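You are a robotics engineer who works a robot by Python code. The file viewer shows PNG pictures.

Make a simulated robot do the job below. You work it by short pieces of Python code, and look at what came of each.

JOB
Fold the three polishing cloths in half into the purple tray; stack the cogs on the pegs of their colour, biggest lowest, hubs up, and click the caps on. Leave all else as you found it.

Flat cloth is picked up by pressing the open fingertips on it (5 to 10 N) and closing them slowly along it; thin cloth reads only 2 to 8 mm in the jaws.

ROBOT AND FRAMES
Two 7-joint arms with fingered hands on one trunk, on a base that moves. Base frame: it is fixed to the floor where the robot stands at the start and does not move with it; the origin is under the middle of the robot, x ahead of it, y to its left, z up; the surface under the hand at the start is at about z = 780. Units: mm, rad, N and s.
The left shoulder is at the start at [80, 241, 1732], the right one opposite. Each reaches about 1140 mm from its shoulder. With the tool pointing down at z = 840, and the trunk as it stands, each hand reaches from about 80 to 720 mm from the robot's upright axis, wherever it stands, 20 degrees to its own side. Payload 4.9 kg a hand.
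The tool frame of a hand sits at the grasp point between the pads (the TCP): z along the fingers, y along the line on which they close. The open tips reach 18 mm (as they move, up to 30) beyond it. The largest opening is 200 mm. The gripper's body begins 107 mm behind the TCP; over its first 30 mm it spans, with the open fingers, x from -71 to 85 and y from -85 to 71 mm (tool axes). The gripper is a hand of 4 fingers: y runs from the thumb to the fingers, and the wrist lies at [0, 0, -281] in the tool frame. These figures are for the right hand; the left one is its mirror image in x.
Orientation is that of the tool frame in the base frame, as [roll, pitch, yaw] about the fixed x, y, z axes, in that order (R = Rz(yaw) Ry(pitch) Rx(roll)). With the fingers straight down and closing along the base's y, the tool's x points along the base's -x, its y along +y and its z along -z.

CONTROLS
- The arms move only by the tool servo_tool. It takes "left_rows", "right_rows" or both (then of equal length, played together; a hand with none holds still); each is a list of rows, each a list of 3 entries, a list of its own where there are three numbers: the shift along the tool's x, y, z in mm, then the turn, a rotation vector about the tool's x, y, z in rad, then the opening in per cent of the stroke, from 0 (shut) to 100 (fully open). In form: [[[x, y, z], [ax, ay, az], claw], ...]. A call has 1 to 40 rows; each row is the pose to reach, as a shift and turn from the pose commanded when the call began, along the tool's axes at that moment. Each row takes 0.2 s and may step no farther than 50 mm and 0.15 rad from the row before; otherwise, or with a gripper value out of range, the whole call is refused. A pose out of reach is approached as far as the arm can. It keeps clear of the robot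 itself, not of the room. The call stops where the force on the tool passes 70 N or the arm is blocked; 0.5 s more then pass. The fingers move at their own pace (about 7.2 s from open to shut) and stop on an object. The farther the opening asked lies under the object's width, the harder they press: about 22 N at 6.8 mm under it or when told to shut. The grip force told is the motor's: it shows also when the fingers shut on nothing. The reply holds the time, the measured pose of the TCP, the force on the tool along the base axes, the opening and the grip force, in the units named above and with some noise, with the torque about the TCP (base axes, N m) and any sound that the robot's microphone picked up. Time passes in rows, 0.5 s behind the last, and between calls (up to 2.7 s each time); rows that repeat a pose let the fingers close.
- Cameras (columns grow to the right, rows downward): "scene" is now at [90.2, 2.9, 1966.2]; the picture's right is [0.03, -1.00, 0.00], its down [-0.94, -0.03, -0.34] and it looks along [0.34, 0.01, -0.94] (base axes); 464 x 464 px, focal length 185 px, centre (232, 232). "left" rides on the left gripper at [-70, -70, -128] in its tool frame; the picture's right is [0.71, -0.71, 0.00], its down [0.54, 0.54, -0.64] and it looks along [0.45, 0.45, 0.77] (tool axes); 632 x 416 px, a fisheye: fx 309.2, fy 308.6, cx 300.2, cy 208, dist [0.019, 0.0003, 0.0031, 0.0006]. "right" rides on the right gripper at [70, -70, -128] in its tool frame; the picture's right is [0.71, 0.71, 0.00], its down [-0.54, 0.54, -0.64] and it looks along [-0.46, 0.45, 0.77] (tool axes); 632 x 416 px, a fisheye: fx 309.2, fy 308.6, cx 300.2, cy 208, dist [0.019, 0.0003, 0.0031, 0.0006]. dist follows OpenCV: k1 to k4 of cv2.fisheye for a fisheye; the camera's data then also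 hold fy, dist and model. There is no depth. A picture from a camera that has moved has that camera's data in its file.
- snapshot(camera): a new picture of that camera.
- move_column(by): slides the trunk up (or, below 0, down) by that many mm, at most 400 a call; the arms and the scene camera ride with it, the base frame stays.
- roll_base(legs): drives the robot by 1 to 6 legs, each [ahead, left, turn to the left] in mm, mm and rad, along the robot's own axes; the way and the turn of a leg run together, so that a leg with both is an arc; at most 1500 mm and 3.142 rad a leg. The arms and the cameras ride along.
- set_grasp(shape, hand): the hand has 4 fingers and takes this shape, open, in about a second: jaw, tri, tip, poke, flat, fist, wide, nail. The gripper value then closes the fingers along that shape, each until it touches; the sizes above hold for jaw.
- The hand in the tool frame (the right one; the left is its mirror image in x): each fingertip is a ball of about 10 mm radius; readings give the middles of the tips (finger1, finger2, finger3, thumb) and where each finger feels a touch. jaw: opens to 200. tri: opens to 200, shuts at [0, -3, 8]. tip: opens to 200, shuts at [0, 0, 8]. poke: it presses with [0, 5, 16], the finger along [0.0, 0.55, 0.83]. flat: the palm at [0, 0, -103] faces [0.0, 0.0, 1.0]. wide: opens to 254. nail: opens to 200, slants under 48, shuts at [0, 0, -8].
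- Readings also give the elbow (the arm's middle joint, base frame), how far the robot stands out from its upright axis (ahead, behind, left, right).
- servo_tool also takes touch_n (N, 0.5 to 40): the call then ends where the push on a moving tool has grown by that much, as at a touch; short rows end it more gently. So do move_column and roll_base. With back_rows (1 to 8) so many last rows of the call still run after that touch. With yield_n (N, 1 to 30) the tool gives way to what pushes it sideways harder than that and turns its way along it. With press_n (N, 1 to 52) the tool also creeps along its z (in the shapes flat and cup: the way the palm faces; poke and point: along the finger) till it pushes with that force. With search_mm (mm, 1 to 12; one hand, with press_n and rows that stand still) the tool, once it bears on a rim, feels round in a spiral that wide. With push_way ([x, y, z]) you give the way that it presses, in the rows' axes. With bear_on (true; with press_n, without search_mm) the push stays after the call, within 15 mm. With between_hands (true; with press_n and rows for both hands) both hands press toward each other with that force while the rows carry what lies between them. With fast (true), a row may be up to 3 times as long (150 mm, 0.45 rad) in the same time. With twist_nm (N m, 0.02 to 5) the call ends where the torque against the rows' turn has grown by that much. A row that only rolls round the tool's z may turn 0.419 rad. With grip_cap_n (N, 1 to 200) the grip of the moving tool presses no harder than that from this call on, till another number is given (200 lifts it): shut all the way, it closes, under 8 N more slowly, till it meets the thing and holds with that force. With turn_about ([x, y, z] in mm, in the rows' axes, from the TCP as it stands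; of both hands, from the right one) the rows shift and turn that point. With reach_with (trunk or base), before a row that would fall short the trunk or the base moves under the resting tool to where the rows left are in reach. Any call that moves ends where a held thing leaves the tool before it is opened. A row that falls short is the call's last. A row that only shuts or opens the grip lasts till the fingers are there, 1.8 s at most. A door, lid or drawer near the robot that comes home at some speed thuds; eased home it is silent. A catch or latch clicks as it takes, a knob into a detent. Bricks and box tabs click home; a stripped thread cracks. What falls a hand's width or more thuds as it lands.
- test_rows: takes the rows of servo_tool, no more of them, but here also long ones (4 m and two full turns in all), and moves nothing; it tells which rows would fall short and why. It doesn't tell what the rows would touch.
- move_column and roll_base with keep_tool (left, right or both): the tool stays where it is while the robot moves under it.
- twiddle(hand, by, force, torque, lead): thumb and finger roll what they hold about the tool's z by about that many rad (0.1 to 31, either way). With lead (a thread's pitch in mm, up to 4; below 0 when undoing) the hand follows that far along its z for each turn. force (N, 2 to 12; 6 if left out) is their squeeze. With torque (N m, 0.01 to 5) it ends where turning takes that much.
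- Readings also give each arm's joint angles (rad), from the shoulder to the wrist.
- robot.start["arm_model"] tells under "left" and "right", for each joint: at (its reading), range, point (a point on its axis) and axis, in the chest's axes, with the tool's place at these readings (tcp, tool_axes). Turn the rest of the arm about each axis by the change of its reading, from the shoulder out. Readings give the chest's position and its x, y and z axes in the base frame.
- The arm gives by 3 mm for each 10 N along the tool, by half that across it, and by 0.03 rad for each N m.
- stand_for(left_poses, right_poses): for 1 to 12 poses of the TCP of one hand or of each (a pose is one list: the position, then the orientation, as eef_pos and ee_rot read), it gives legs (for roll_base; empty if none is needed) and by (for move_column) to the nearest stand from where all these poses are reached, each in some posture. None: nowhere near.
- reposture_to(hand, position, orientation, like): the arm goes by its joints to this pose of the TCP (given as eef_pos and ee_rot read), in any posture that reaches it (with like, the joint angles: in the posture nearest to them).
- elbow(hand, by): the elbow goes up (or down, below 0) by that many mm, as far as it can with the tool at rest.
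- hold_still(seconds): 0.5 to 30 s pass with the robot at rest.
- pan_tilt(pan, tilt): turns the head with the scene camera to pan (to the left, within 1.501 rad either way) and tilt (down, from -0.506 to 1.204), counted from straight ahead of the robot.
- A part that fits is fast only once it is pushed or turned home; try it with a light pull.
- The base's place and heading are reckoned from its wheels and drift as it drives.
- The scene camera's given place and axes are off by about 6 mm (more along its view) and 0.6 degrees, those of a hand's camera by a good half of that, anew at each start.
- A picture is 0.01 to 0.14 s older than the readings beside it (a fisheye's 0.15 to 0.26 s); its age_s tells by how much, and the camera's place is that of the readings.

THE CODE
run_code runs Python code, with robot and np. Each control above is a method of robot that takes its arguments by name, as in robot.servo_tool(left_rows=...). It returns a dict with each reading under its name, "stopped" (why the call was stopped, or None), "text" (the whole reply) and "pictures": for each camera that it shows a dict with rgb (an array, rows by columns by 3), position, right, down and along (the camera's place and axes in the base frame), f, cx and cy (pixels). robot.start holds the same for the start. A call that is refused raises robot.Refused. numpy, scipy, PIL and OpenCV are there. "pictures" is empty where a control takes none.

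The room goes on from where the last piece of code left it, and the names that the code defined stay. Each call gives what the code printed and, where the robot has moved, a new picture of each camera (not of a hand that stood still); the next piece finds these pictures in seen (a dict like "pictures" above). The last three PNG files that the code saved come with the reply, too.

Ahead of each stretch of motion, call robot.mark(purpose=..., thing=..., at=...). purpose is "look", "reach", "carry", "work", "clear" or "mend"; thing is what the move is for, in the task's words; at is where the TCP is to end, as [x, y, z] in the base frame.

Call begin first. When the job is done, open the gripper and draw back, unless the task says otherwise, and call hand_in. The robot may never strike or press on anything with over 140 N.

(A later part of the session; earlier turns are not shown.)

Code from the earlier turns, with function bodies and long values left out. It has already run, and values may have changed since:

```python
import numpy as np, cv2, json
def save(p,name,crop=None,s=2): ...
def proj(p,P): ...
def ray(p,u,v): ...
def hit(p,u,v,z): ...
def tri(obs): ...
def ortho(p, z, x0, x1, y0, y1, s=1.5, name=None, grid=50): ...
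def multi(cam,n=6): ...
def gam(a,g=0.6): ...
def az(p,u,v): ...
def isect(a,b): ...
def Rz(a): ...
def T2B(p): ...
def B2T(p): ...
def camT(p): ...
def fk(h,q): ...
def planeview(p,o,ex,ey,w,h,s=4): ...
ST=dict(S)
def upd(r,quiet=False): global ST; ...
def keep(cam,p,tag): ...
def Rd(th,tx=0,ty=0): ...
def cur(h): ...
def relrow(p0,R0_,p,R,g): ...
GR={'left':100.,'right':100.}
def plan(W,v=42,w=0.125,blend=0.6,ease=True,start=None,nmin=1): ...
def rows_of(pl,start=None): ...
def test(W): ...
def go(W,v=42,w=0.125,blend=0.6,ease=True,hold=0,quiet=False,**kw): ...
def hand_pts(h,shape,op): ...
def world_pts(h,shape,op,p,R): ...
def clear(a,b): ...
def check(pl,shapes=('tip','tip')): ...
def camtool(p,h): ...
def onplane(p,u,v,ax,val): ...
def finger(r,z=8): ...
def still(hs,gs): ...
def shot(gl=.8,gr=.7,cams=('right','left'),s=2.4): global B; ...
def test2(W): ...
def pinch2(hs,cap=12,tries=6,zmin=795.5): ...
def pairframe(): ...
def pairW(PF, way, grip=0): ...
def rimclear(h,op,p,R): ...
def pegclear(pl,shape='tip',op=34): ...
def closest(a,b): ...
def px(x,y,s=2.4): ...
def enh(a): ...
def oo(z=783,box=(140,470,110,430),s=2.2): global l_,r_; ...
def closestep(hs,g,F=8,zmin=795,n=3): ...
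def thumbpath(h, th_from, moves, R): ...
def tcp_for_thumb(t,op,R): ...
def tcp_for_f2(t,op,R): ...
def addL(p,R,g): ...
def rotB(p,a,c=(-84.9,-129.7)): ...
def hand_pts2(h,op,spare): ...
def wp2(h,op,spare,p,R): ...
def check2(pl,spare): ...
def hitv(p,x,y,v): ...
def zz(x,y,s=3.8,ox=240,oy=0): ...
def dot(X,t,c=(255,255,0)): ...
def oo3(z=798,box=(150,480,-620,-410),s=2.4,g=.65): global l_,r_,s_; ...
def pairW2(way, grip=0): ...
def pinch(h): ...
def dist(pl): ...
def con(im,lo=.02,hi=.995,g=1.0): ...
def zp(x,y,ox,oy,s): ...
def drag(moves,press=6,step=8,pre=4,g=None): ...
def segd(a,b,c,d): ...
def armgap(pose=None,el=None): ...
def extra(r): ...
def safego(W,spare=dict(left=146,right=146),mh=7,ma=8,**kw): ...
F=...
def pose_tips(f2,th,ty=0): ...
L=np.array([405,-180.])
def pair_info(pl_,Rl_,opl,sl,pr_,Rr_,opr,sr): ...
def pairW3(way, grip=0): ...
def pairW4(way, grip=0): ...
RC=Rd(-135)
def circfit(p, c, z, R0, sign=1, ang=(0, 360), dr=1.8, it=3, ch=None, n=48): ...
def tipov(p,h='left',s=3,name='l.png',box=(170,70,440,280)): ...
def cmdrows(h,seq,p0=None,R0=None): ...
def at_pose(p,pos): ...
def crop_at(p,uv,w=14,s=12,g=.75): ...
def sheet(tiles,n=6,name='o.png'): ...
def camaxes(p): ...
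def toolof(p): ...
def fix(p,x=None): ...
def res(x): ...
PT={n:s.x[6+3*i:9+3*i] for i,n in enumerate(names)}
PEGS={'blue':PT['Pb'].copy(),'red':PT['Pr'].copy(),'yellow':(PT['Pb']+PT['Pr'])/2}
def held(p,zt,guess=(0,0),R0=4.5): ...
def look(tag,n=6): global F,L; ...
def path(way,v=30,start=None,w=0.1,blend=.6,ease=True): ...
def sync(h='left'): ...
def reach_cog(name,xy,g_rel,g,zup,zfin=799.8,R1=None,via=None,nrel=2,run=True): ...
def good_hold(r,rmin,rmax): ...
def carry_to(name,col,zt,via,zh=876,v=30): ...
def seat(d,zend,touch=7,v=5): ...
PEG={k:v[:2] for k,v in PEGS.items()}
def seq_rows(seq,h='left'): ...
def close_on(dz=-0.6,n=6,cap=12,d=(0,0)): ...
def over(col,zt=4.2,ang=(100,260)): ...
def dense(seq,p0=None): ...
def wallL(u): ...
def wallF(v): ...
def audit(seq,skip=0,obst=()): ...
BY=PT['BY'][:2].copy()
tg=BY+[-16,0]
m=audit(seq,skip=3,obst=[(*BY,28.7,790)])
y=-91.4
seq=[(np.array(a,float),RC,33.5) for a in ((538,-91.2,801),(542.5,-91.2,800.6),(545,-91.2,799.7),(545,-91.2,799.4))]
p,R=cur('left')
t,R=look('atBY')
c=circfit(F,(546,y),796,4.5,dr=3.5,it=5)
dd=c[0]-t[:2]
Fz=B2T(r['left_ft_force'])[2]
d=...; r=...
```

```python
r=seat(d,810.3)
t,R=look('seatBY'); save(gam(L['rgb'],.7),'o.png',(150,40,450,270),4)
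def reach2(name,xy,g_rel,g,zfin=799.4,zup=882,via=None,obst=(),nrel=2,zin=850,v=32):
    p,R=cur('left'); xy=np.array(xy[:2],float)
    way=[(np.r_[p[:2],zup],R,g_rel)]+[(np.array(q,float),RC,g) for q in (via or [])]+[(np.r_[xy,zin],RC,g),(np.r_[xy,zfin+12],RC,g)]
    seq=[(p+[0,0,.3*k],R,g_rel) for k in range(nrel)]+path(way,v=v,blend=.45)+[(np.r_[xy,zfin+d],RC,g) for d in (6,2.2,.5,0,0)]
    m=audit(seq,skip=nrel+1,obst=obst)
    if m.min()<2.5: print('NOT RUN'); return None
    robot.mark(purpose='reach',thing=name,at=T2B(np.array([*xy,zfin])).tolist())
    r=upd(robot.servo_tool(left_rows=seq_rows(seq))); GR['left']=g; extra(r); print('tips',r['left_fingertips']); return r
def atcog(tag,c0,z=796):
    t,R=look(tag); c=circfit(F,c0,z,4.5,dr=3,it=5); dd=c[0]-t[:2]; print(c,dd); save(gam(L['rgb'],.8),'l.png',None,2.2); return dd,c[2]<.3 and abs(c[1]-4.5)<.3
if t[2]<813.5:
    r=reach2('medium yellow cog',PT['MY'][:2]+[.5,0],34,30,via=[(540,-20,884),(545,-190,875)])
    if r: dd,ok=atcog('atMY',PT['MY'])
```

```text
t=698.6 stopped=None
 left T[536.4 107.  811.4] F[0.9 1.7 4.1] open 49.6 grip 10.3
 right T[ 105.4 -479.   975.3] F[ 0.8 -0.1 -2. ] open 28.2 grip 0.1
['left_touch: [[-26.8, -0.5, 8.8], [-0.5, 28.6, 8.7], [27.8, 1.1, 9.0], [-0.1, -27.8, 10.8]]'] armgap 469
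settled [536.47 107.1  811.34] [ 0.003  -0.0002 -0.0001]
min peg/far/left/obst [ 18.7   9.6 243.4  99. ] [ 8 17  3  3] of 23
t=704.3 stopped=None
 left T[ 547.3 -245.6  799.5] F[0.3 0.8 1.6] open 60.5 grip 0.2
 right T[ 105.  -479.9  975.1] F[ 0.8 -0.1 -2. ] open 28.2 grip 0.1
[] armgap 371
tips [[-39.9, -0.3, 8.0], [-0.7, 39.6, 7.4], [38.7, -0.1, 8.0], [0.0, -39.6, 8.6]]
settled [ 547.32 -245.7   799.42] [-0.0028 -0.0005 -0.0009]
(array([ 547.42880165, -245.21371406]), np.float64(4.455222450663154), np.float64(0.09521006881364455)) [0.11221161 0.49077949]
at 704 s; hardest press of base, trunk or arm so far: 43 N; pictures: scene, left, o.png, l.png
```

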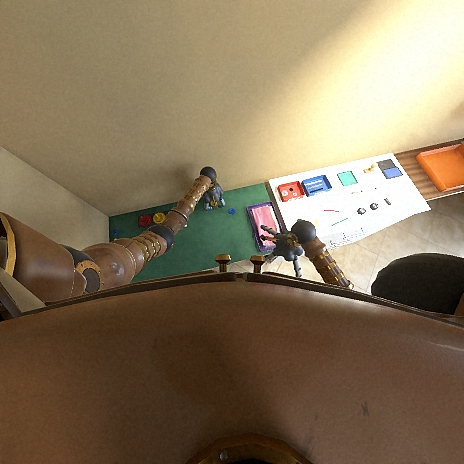

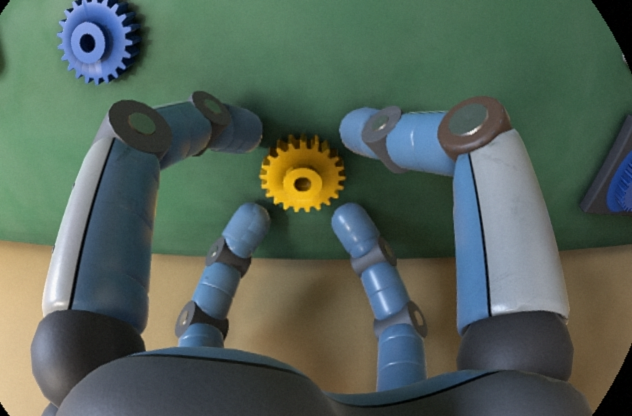

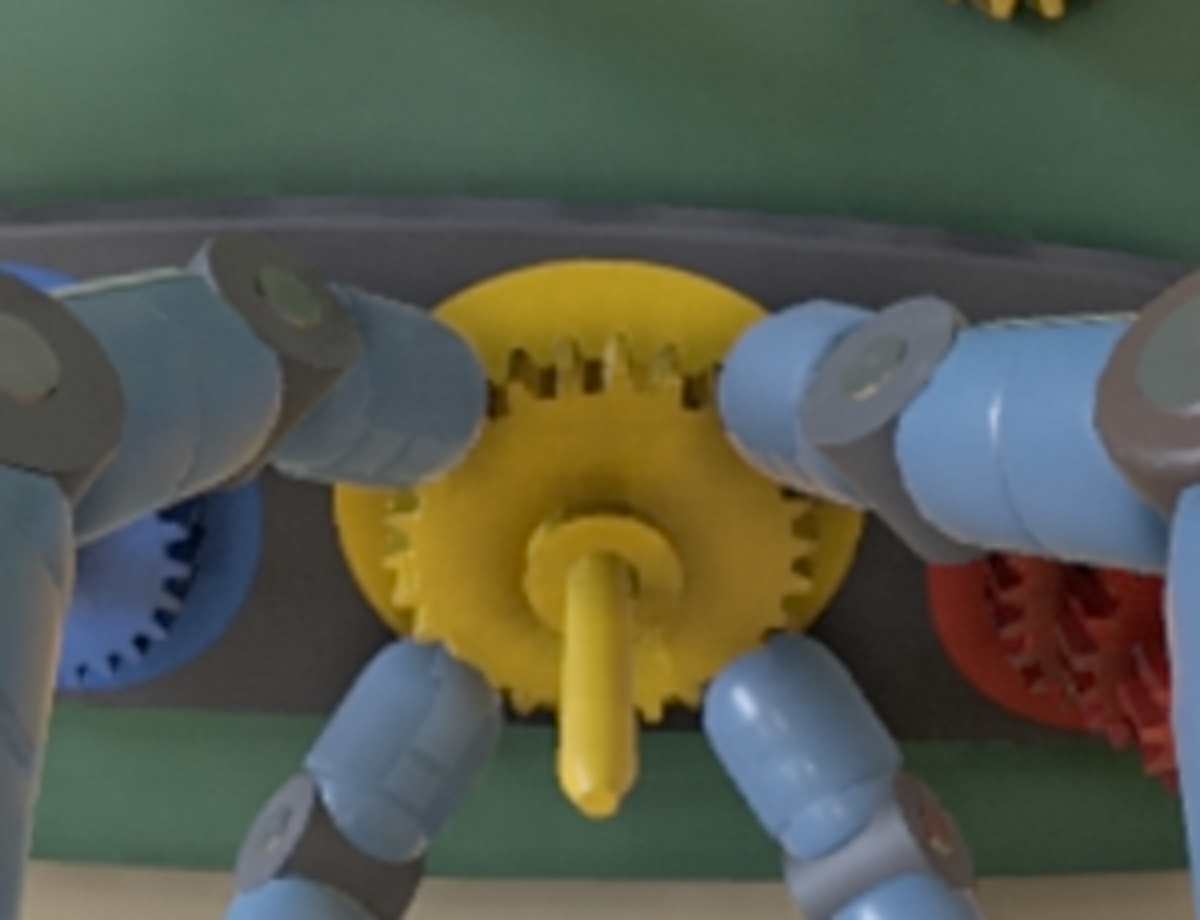

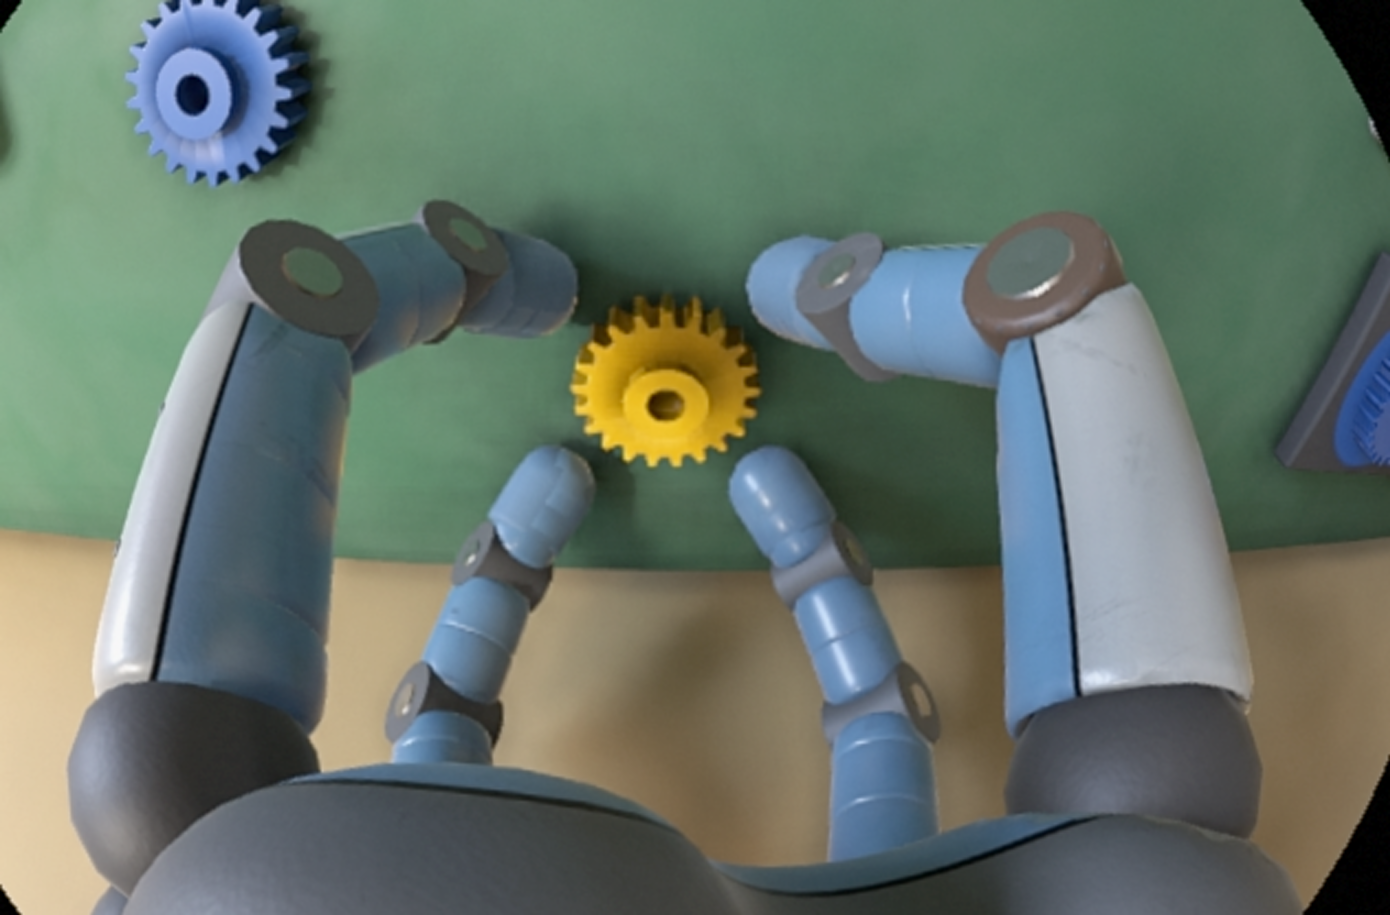

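```python
c=circfit(F,PT['MB'],796.3,4.5,dr=3,it=5); print('MB',c); PT['MB'][:2]=c[0]
def good_hold(r,rmin,rmax):
    tc=r.get('left_touch')
    if not tc or any(x is None for x in tc): return False
    tc=np.array(tc); rr=np.hypot(tc[:,0],tc[:,1]).mean(); print('hold r',rr.round(1),'z',tc[:,2].mean().round(1))
    return rmin<rr<rmax and tc[:,2].mean()<11 and r['left_gripper_force']>6
r=close_on(dz=.6,d=dd*.7,cap=10)
if good_hold(r,19.5,24.5):
    r=carry_to('medium yellow cog onto yellow peg','yellow',4.0,[(545,-190,870),(540,-40,887),(538,70,887)],zh=880,v=34)
    d,ok=over('yellow')
```

```text
MB (array([ 465.4620121 , -342.96252578]), np.float64(4.524046752203937), np.float64(0.04661572534266153))
t=706.7 stopped=None
 left T[ 548.1 -244.9  799.5] F[-0.3 -0.2  3.4] open 39.4 grip 9.6
 right T[ 105.  -480.   975.1] F[ 0.8 -0.1 -2. ] open 28.2 grip 0.1
tips [[-29.1, -0.2, 8.3], [-0.1, 28.0, 8.2], [28.8, -0.6, 7.8], [-0.5, -29.2, 7.9]] touch [[-22.5, 1.2, 9.9], [0.8, 20.9, 9.9], [20.9, -0.1, 9.3], [-0.8, -21.8, 8.6]] [-0.29, -0.28, 3.48]
hold r 21.5 z 9.4
settled [ 547.9  -244.9   799.48] [-0.0023 -0.0007 -0.0011]
bore [-0.83 -0.26  4.  ] 4.61 0.09 touch centre [-0.8  -0.45]
t=709.9 stopped=None
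 left T[537.5 107.3 880.6] F[-0.8  0.   1.3] open 39.4 grip 10.3
 right T[ 105.3 -479.1  975.3] F[ 0.9  0.2 -1.6] open 28.2 grip 0.0
touch [[-21.7, -0.3, 10.6], [-0.3, 21.6, 10.2], [21.9, 0.5, 10.5], [-1.2, -22.6, 10.1]] elbow [ 123.   67. 1164.] target [537.4 106.8 850.2]
settled [537.5  107.42 880.5 ] [ 0.0035  0.001  -0.0006]
bore T [536.67 107.15 876.3 ] 4.56 0.17 disc [536.66 106.27] 37.4 0.11 corr [-0.01 -0.88]
at 710 s; hardest press of base, trunk or arm so far: 43 N; pictures: scene, left, l.png
```

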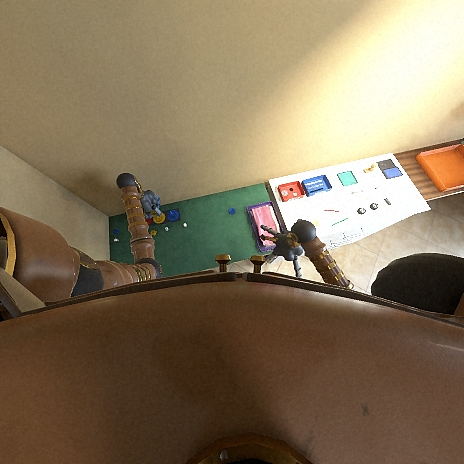

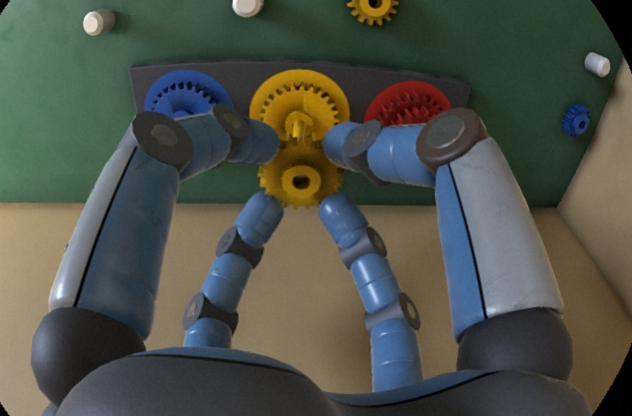

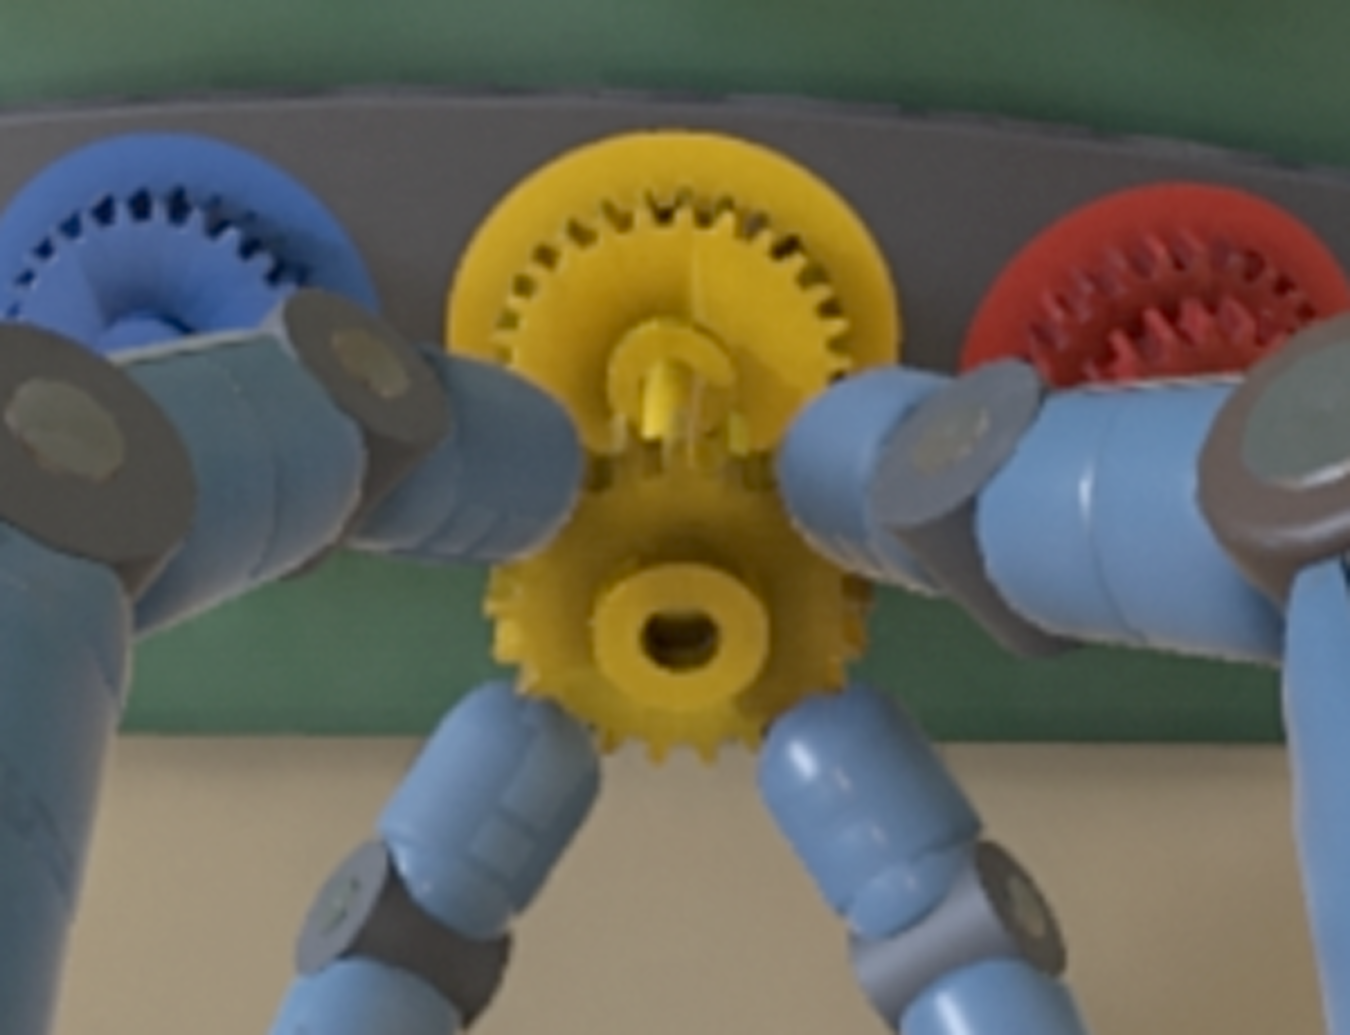

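```python
r=seat(d,825.8)
t,R=look('seatMY'); save(gam(L['rgb'],.7),'o.png',(150,40,450,270),4)
c=circfit(F,PT['SY'],796.3,4.5,dr=3,it=5); print('SY',c)
if t[2]<828.5:
    r=reach2('small yellow cog',PT['SY'][:2],28,23,zfin=799.0,via=[(480,137,882)],zin=850,v=28)
    if r: dd,ok=atcog('atSY',PT['SY'])
```

```text
t=712.9 stopped=None
 left T[537.9 106.3 825.9] F[-0.4 -0.2  2.2] open 39.4 grip 10.2
 right T[ 105.2 -479.1  975.3] F[ 0.9  0.  -1.7] open 28.2 grip 0.1
['left_touch: [[-21.8, 0.0, 9.9], [0.5, 20.4, 10.0], [20.8, 0.3, 10.8], [-1.1, -21.4, 11.1]]'] armgap 467
settled [537.78 106.11 825.95] [ 0.0037  0.0019 -0.0005]
SY (array([450.43339749, 154.48431012]), np.float64(4.559498852512102), np.float64(0.13592161523503773))
min peg/far/left/obst [ 11.   24.5 199.7  99. ] [ 5  3 10  3] of 16
t=717.0 stopped=None
 left T[449.7 154.9 799.7] F[-0.7  0.9  2.2] open 45.2 grip 0.0
 right T[ 105.  -479.3  975.3] F[ 0.9  0.  -1.7] open 28.2 grip 0.0
['left_touch: [-, -, -, [1.8, -33.4, 19.5]]'] armgap 429
tips [[-31.7, -0.2, 7.1], [-0.5, 31.9, 7.9], [31.9, -0.2, 8.3], [-0.4, -32.1, 8.7]]
settled [449.62 155.   799.64] [-0.0016 -0.0022 -0.0007]
(array([450.31652581, 154.53258063]), np.float64(4.5748877482171855), np.float64(0.09786640645368026)) [ 0.69894389 -0.46346137]
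at 717 s; hardest press of base, trunk or arm so far: 43 N; pictures: scene, left, o.png, l.png
```

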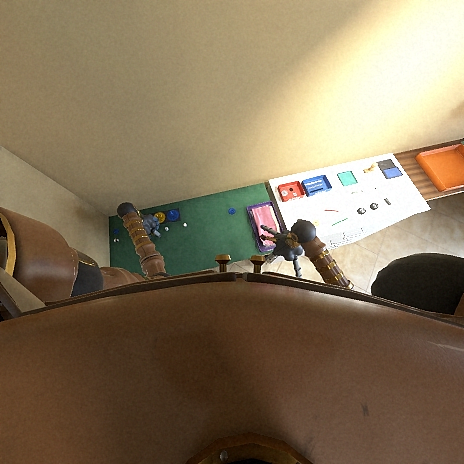

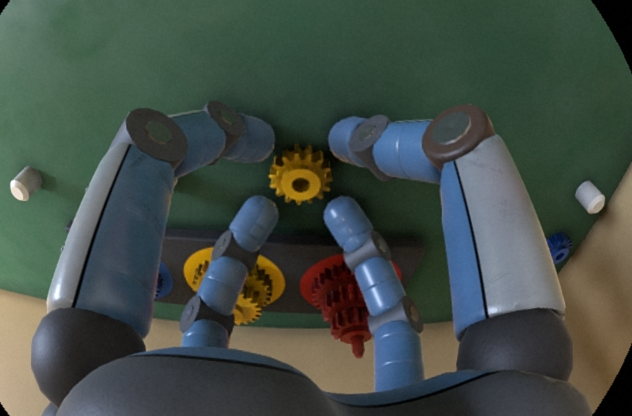

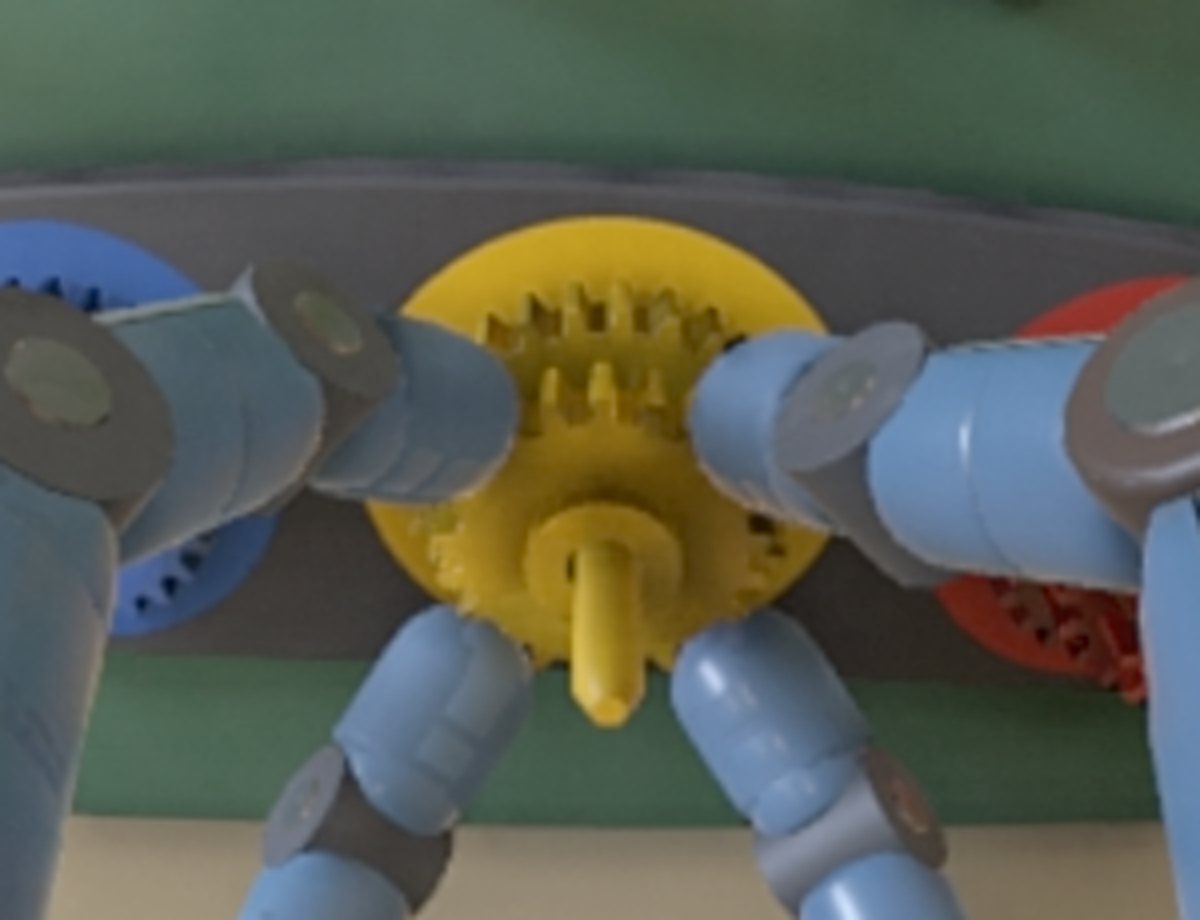

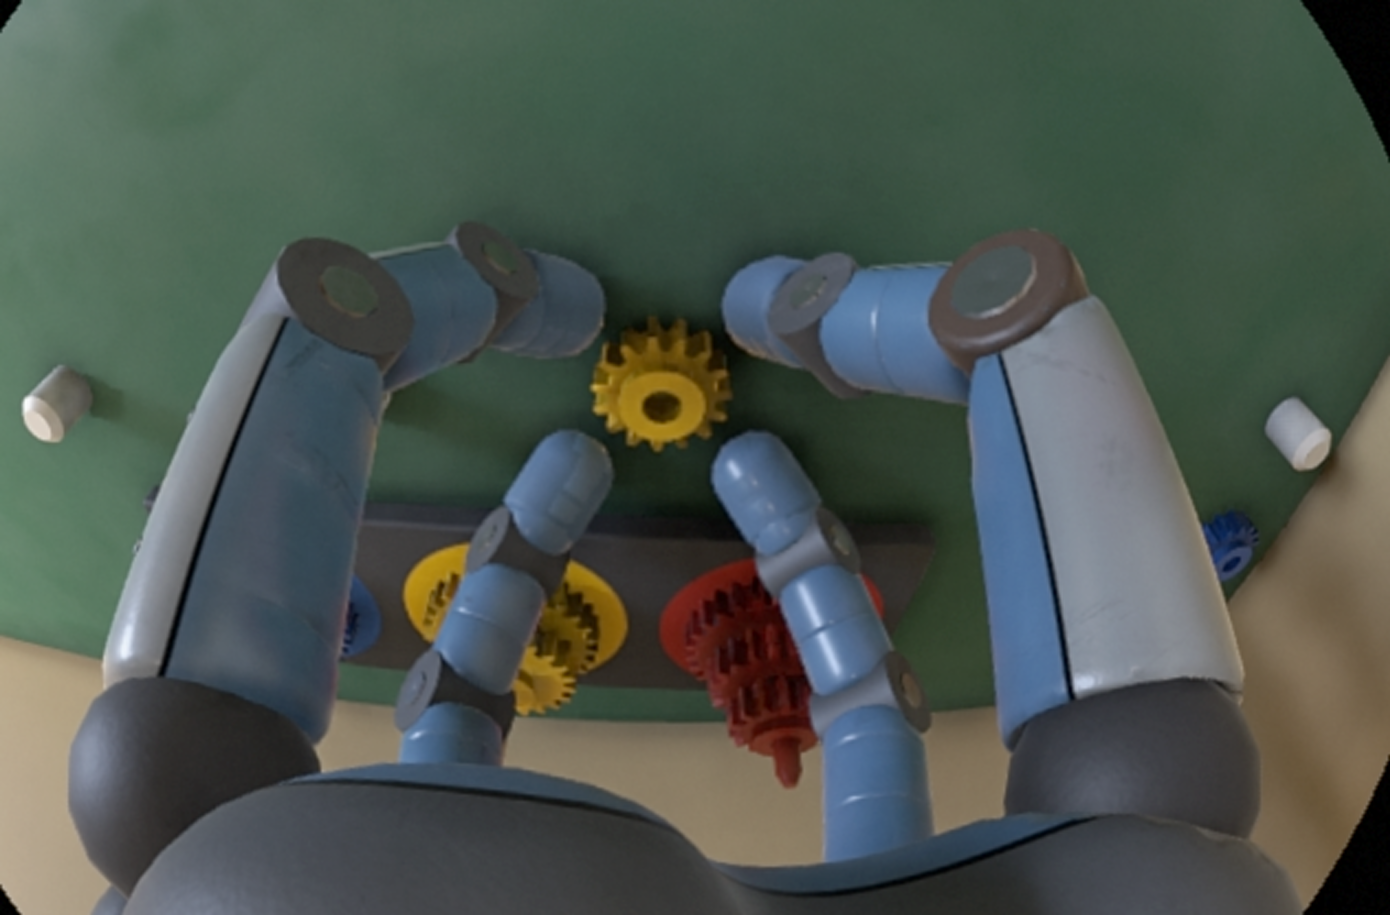

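```python
r=close_on(dz=.3,d=dd*.7,cap=6,n=8)
def carry2(name,col,zt,via,zh=884,v=28,zlift=45):
    t,R=look('held'); o,Rr,e=held(L,zt); print('bore',o.round(2),round(Rr,2),round(e,2))
    tgt=PEGS[col]-RC@np.r_[o[:2],0]; p,_=cur('left')
    seq=path([(p+[0,0,zlift],RC,0)]+[(np.array(q,float),RC,0) for q in via]+[((tgt[0],tgt[1],zh+4),RC,0)],v=v,blend=.45)+[(np.r_[tgt[:2],zh],RC,0)]*2
    m=audit(seq)
    if m.min()<2.5: print('NOT RUN'); return None
    robot.mark(purpose='carry',thing=name,at=T2B(np.array([*tgt[:2],842.])).tolist())
    r=upd(robot.servo_tool(left_rows=seq_rows(seq))); print('touch',r.get('left_touch'),'tips',r['left_fingertips']); return r
tc=r.get('left_touch')
if tc and all(x is not None for x in tc) and np.mean([x[2] for x in tc])<10.6:
    r=carry2('small yellow cog onto yellow peg','yellow',4.0,[(470,143,888)])
    if r: d,ok=over('yellow')
```

```text
t=719.8 stopped=None
 left T[449.6 153.5 799.9] F[-0.6 -0.8  4.3] open 25.5 grip 5.8
 right T[ 105.  -479.5  975.2] F[ 0.9  0.1 -1.7] open 28.2 grip 0.1
tips [[-23.3, 0.1, 7.3], [0.3, 24.1, 7.9], [23.6, -0.2, 7.9], [0.2, -22.9, 7.8]] touch [[-17.0, -0.1, 9.7], [-0.2, 16.6, 10.2], [16.0, -0.1, 10.7], [0.1, -14.2, 10.0]] [-0.41, -0.98, 4.26]
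settled [449.56 153.49 799.75] [-0.0025 -0.0027 -0.0003]
bore [0.03 0.63 4.  ] 4.54 0.1
min peg/far/left/obst [ 16.2  30.3 203.5  99. ] [6 7 0 0] of 10
t=721.9 stopped=None
 left T[536.3 107.3 883.9] F[-0.2 -0.   1.5] open 25.5 grip 6.5
 right T[ 105.2 -479.   975.4] F[ 0.9  0.1 -1.3] open 28.2 grip 0.1
touch [[-14.0, 0.3, 9.7], [0.3, 15.8, 10.1], [16.3, -0.4, 10.1], [0.1, -15.4, 10.5]] tips [[-23.3, 0.1, 7.3], [0.1, 23.3, 8.2], [23.6, -0.2, 7.9], [0.2, -22.9, 7.8]]
settled [536.24 107.49 883.83] [ 0.0008 -0.0012 -0.0007]
bore T [536.72 107.37 879.63] 4.5 0.1 disc [535.91 105.71] 37.17 0.1 corr [-0.82 -1.66]
at 722 s; hardest press of base, trunk or arm so far: 43 N; pictures: scene, left, l.png
```

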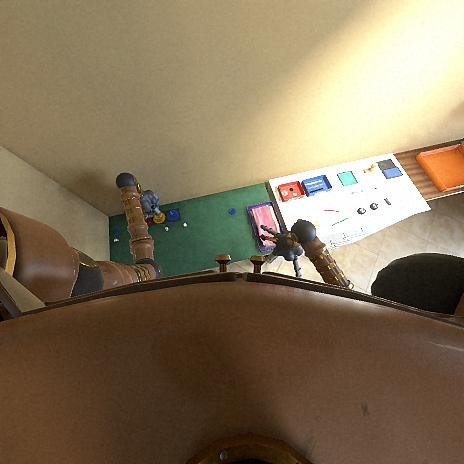

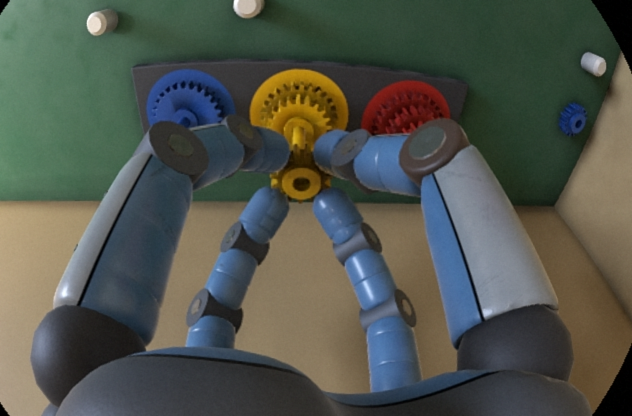

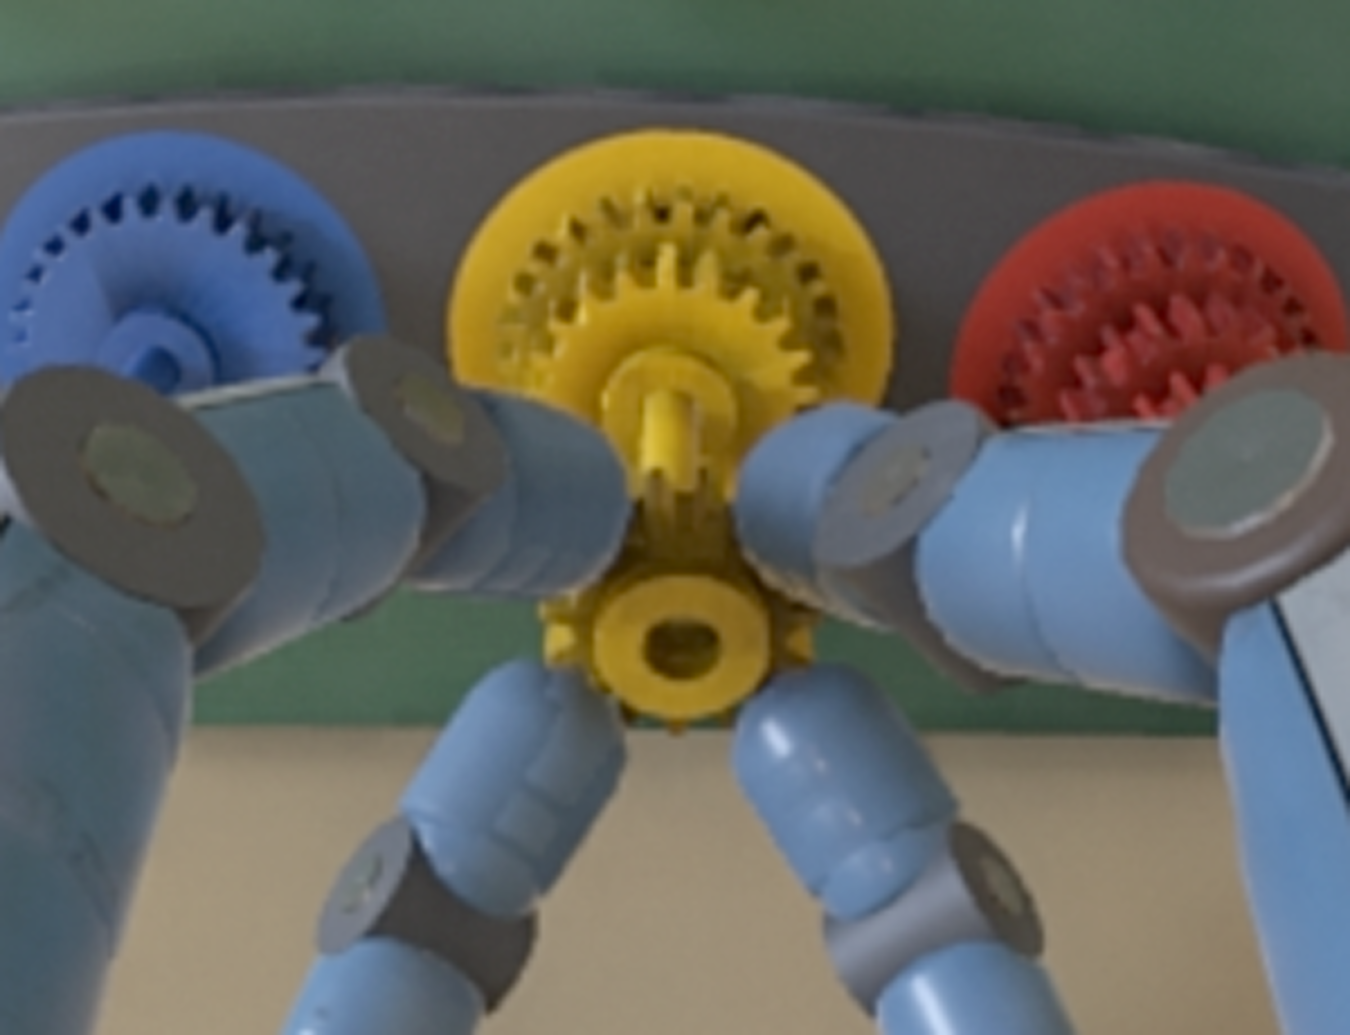

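```python
r=seat(d,840.7,touch=6)
t,R=look('seatSY'); save(gam(L['rgb'],.7),'o.png',(150,40,450,270),4)
if t[2]<843.5:
    r=reach2('medium blue cog',PT['MB'][:2]+[.3,.5],24,30,zfin=799.2,zup=884,via=[(520,0,886),(475,-290,872)],zin=848,v=36)
    if r: dd,ok=atcog('atMB',PT['MB'])
```

```text
t=724.5 stopped=None
 left T[535.7 106.  840.8] F[-0.1  0.   2.4] open 25.5 grip 6.4
 right T[ 105.3 -479.   975.3] F[ 0.9  0.  -1.2] open 28.2 grip 0.1
['left_touch: [[-14.3, -0.4, 10.1], [0.4, 15.7, 9.4], [15.7, -0.1, 9.4], [0.1, -15.0, 10.1]]'] armgap 468
settled [535.64 105.93 840.84] [-0.0004 -0.0009 -0.0004]
min peg/far/left/obst [ 14.2  28.9 250.7  99. ] [3 3 3 3] of 24
t=730.7 stopped=None
 left T[ 465.8 -343.5  799.7] F[-0.5  0.   3.8] open 58.1 grip 0.0
 right T[ 104.9 -480.2  975. ] F[ 0.5 -0.6 -1.2] open 28.2 grip 0.0
['left_touch: [[-37.0, -1.0, 20.2], [-0.1, 38.4, 20.1], [37.5, 3.0, 20.2], [-0.4, -42.3, 20.2]]'] armgap 282
tips [[-40.1, -0.5, 8.5], [0.1, 39.7, 8.1], [39.4, 0.3, 7.7], [0.6, -39.5, 9.0]]
settled [ 465.82 -343.36  799.72] [ 0.0031 -0.0005 -0.0009]
(array([ 466.3121465 , -343.19599926]), np.float64(4.530160917166182), np.float64(0.10640521211393987)) [0.49145029 0.16675087]
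at 731 s; hardest press of base, trunk or arm so far: 43 N; pictures: scene, left, o.png, l.png
```

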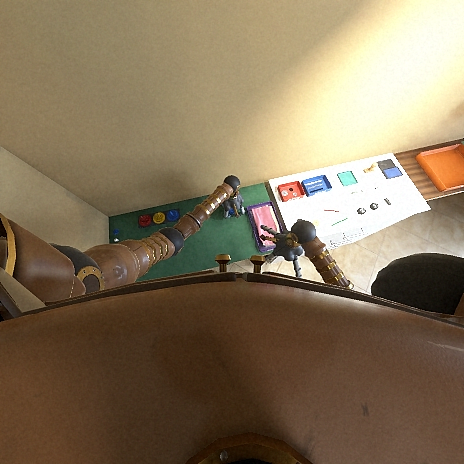

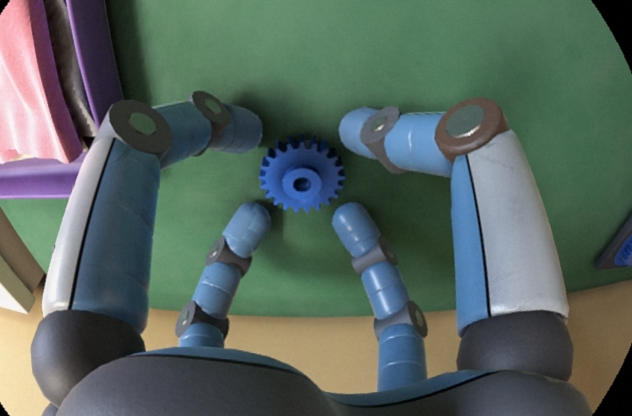

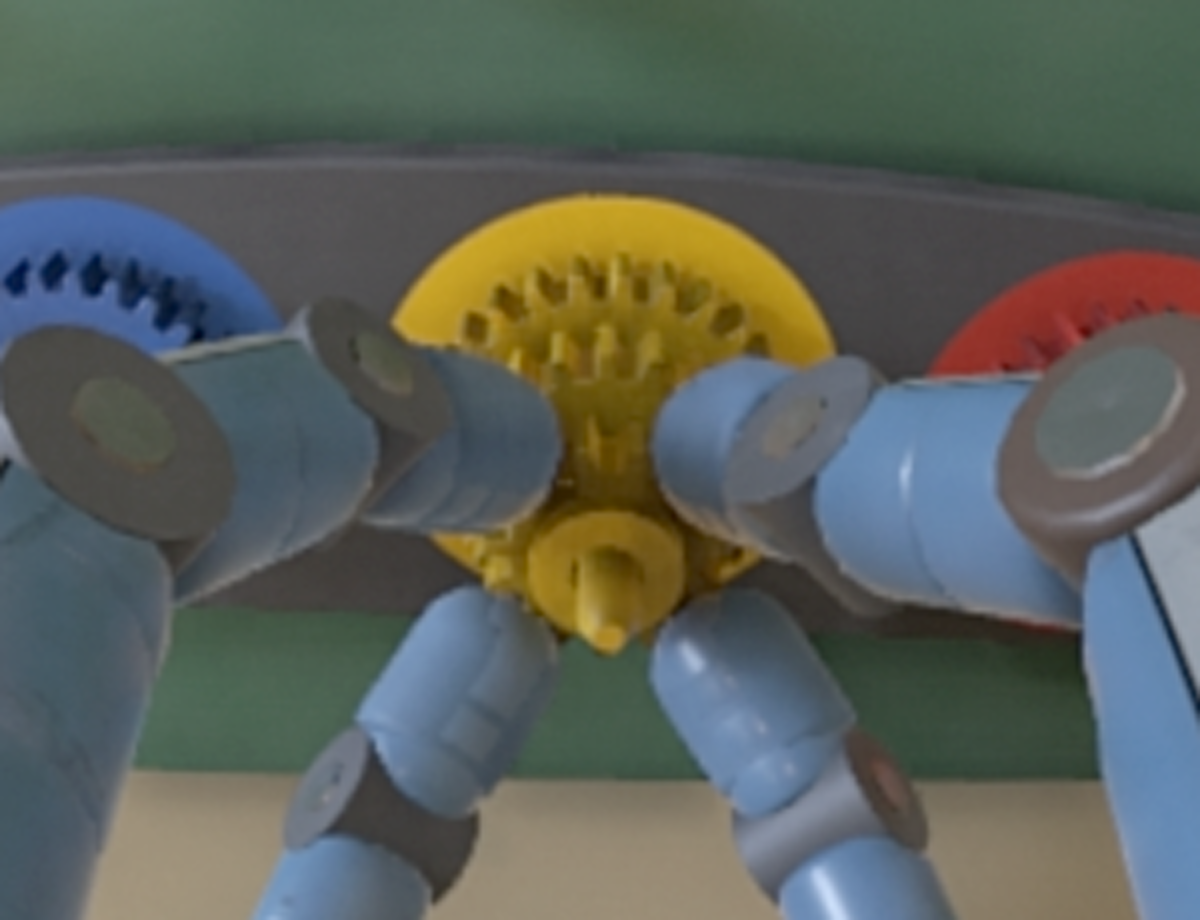

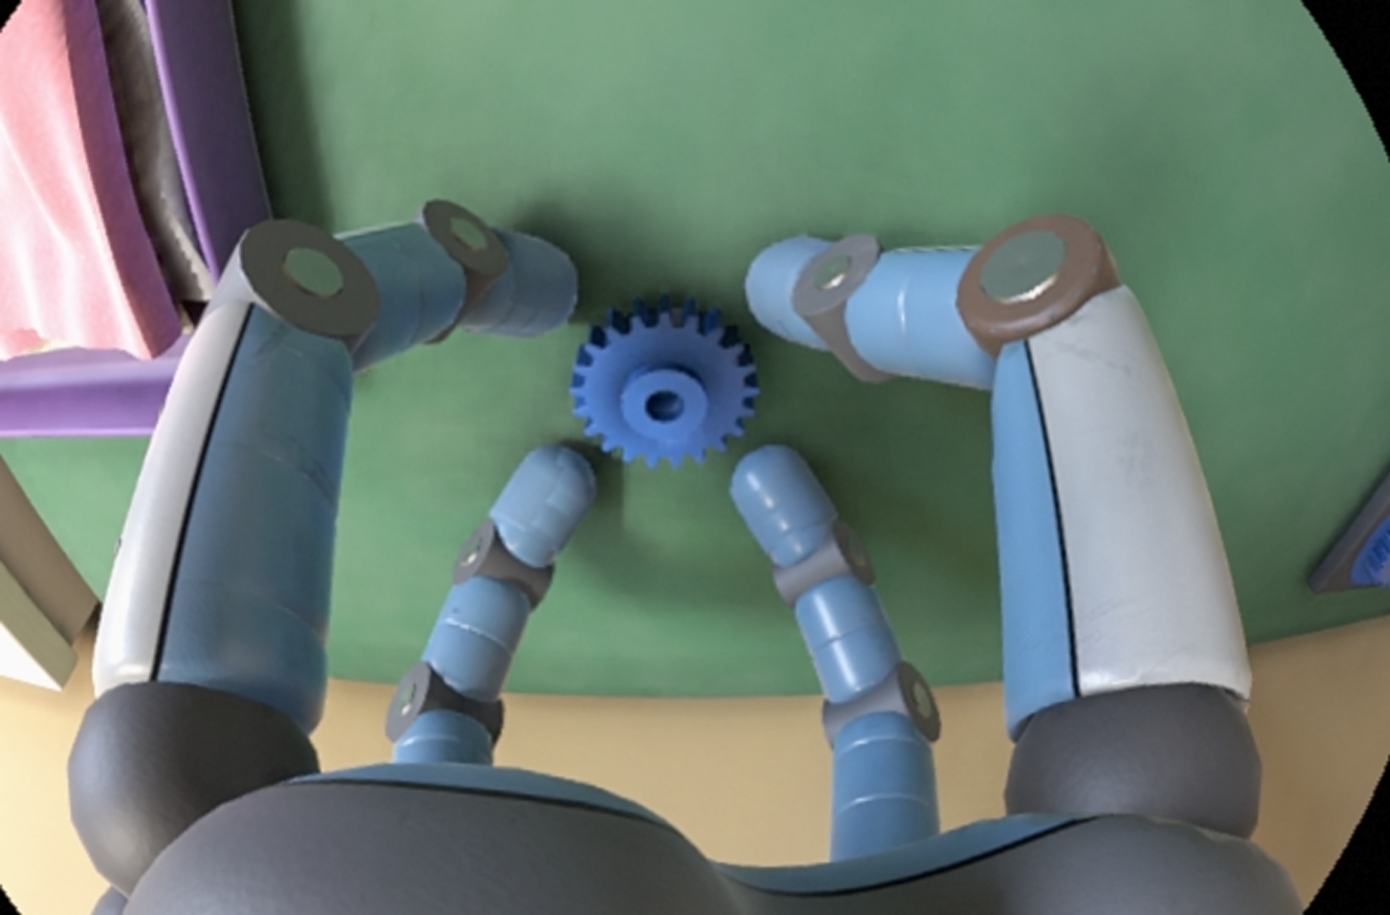

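```python
r=close_on(dz=-.3,d=dd*.7,cap=8.5,n=7)
if good_hold(r,19.5,24.5):
    r=carry2('medium blue cog onto blue peg','blue',4.0,[(476,-290,872),(520,-40,887)],zh=880,v=34,zlift=30)
    if r: d,ok=over('blue')
```

```text
t=733.3 stopped=None
 left T[ 466.3 -343.7  800. ] F[ 0.7 -0.7  3. ] open 35.4 grip 8.6
 right T[ 104.9 -480.2  975.1] F[ 0.5 -0.6 -1.2] open 28.2 grip 0.1
tips [[-27.5, -0.1, 7.5], [0.1, 31.7, 9.0], [29.1, 0.1, 7.9], [-0.2, -25.8, 8.4]] touch [[-21.2, 0.5, 10.3], [0.1, 25.2, 10.7], [21.8, 1.3, 10.3], [-0.4, -19.4, 9.7]] [0.97, -0.54, 3.08]
hold r 21.9 z 10.2
settled [ 466.32 -343.51  799.98] [ 0.0013 -0.0001 -0.0015]
bore [-0.22  2.26  4.  ] 4.54 0.08
min peg/far/left/obst [ 16.2  33.3 330.7  99. ] [12 14 13  0] of 16
t=736.7 stopped=None
 left T[531.4  24.7 880. ] F[-0.   1.4  2.1] open 35.4 grip 8.2
 right T[ 105.2 -479.3  975.2] F[ 0.7 -0.8 -1.4] open 28.2 grip 0.2
touch [[-21.8, -0.3, 9.4], [-1.0, 23.5, 9.5], [22.0, 0.2, 10.2], [0.2, -19.4, 10.7]] tips [[-27.5, -0.1, 7.5], [0.1, 31.7, 9.0], [28.6, 0.0, 9.1], [-0.2, -25.8, 8.4]]
settled [531.26  24.77 879.91] [0.0038 0.0002 0.0006]
bore T [532.47  23.33 875.71] 4.55 0.12 disc [531.89  21.54] 37.34 0.08 corr [-0.58 -1.8 ]
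at 737 s; hardest press of base, trunk or arm so far: 43 N; pictures: scene, left, l.png
```

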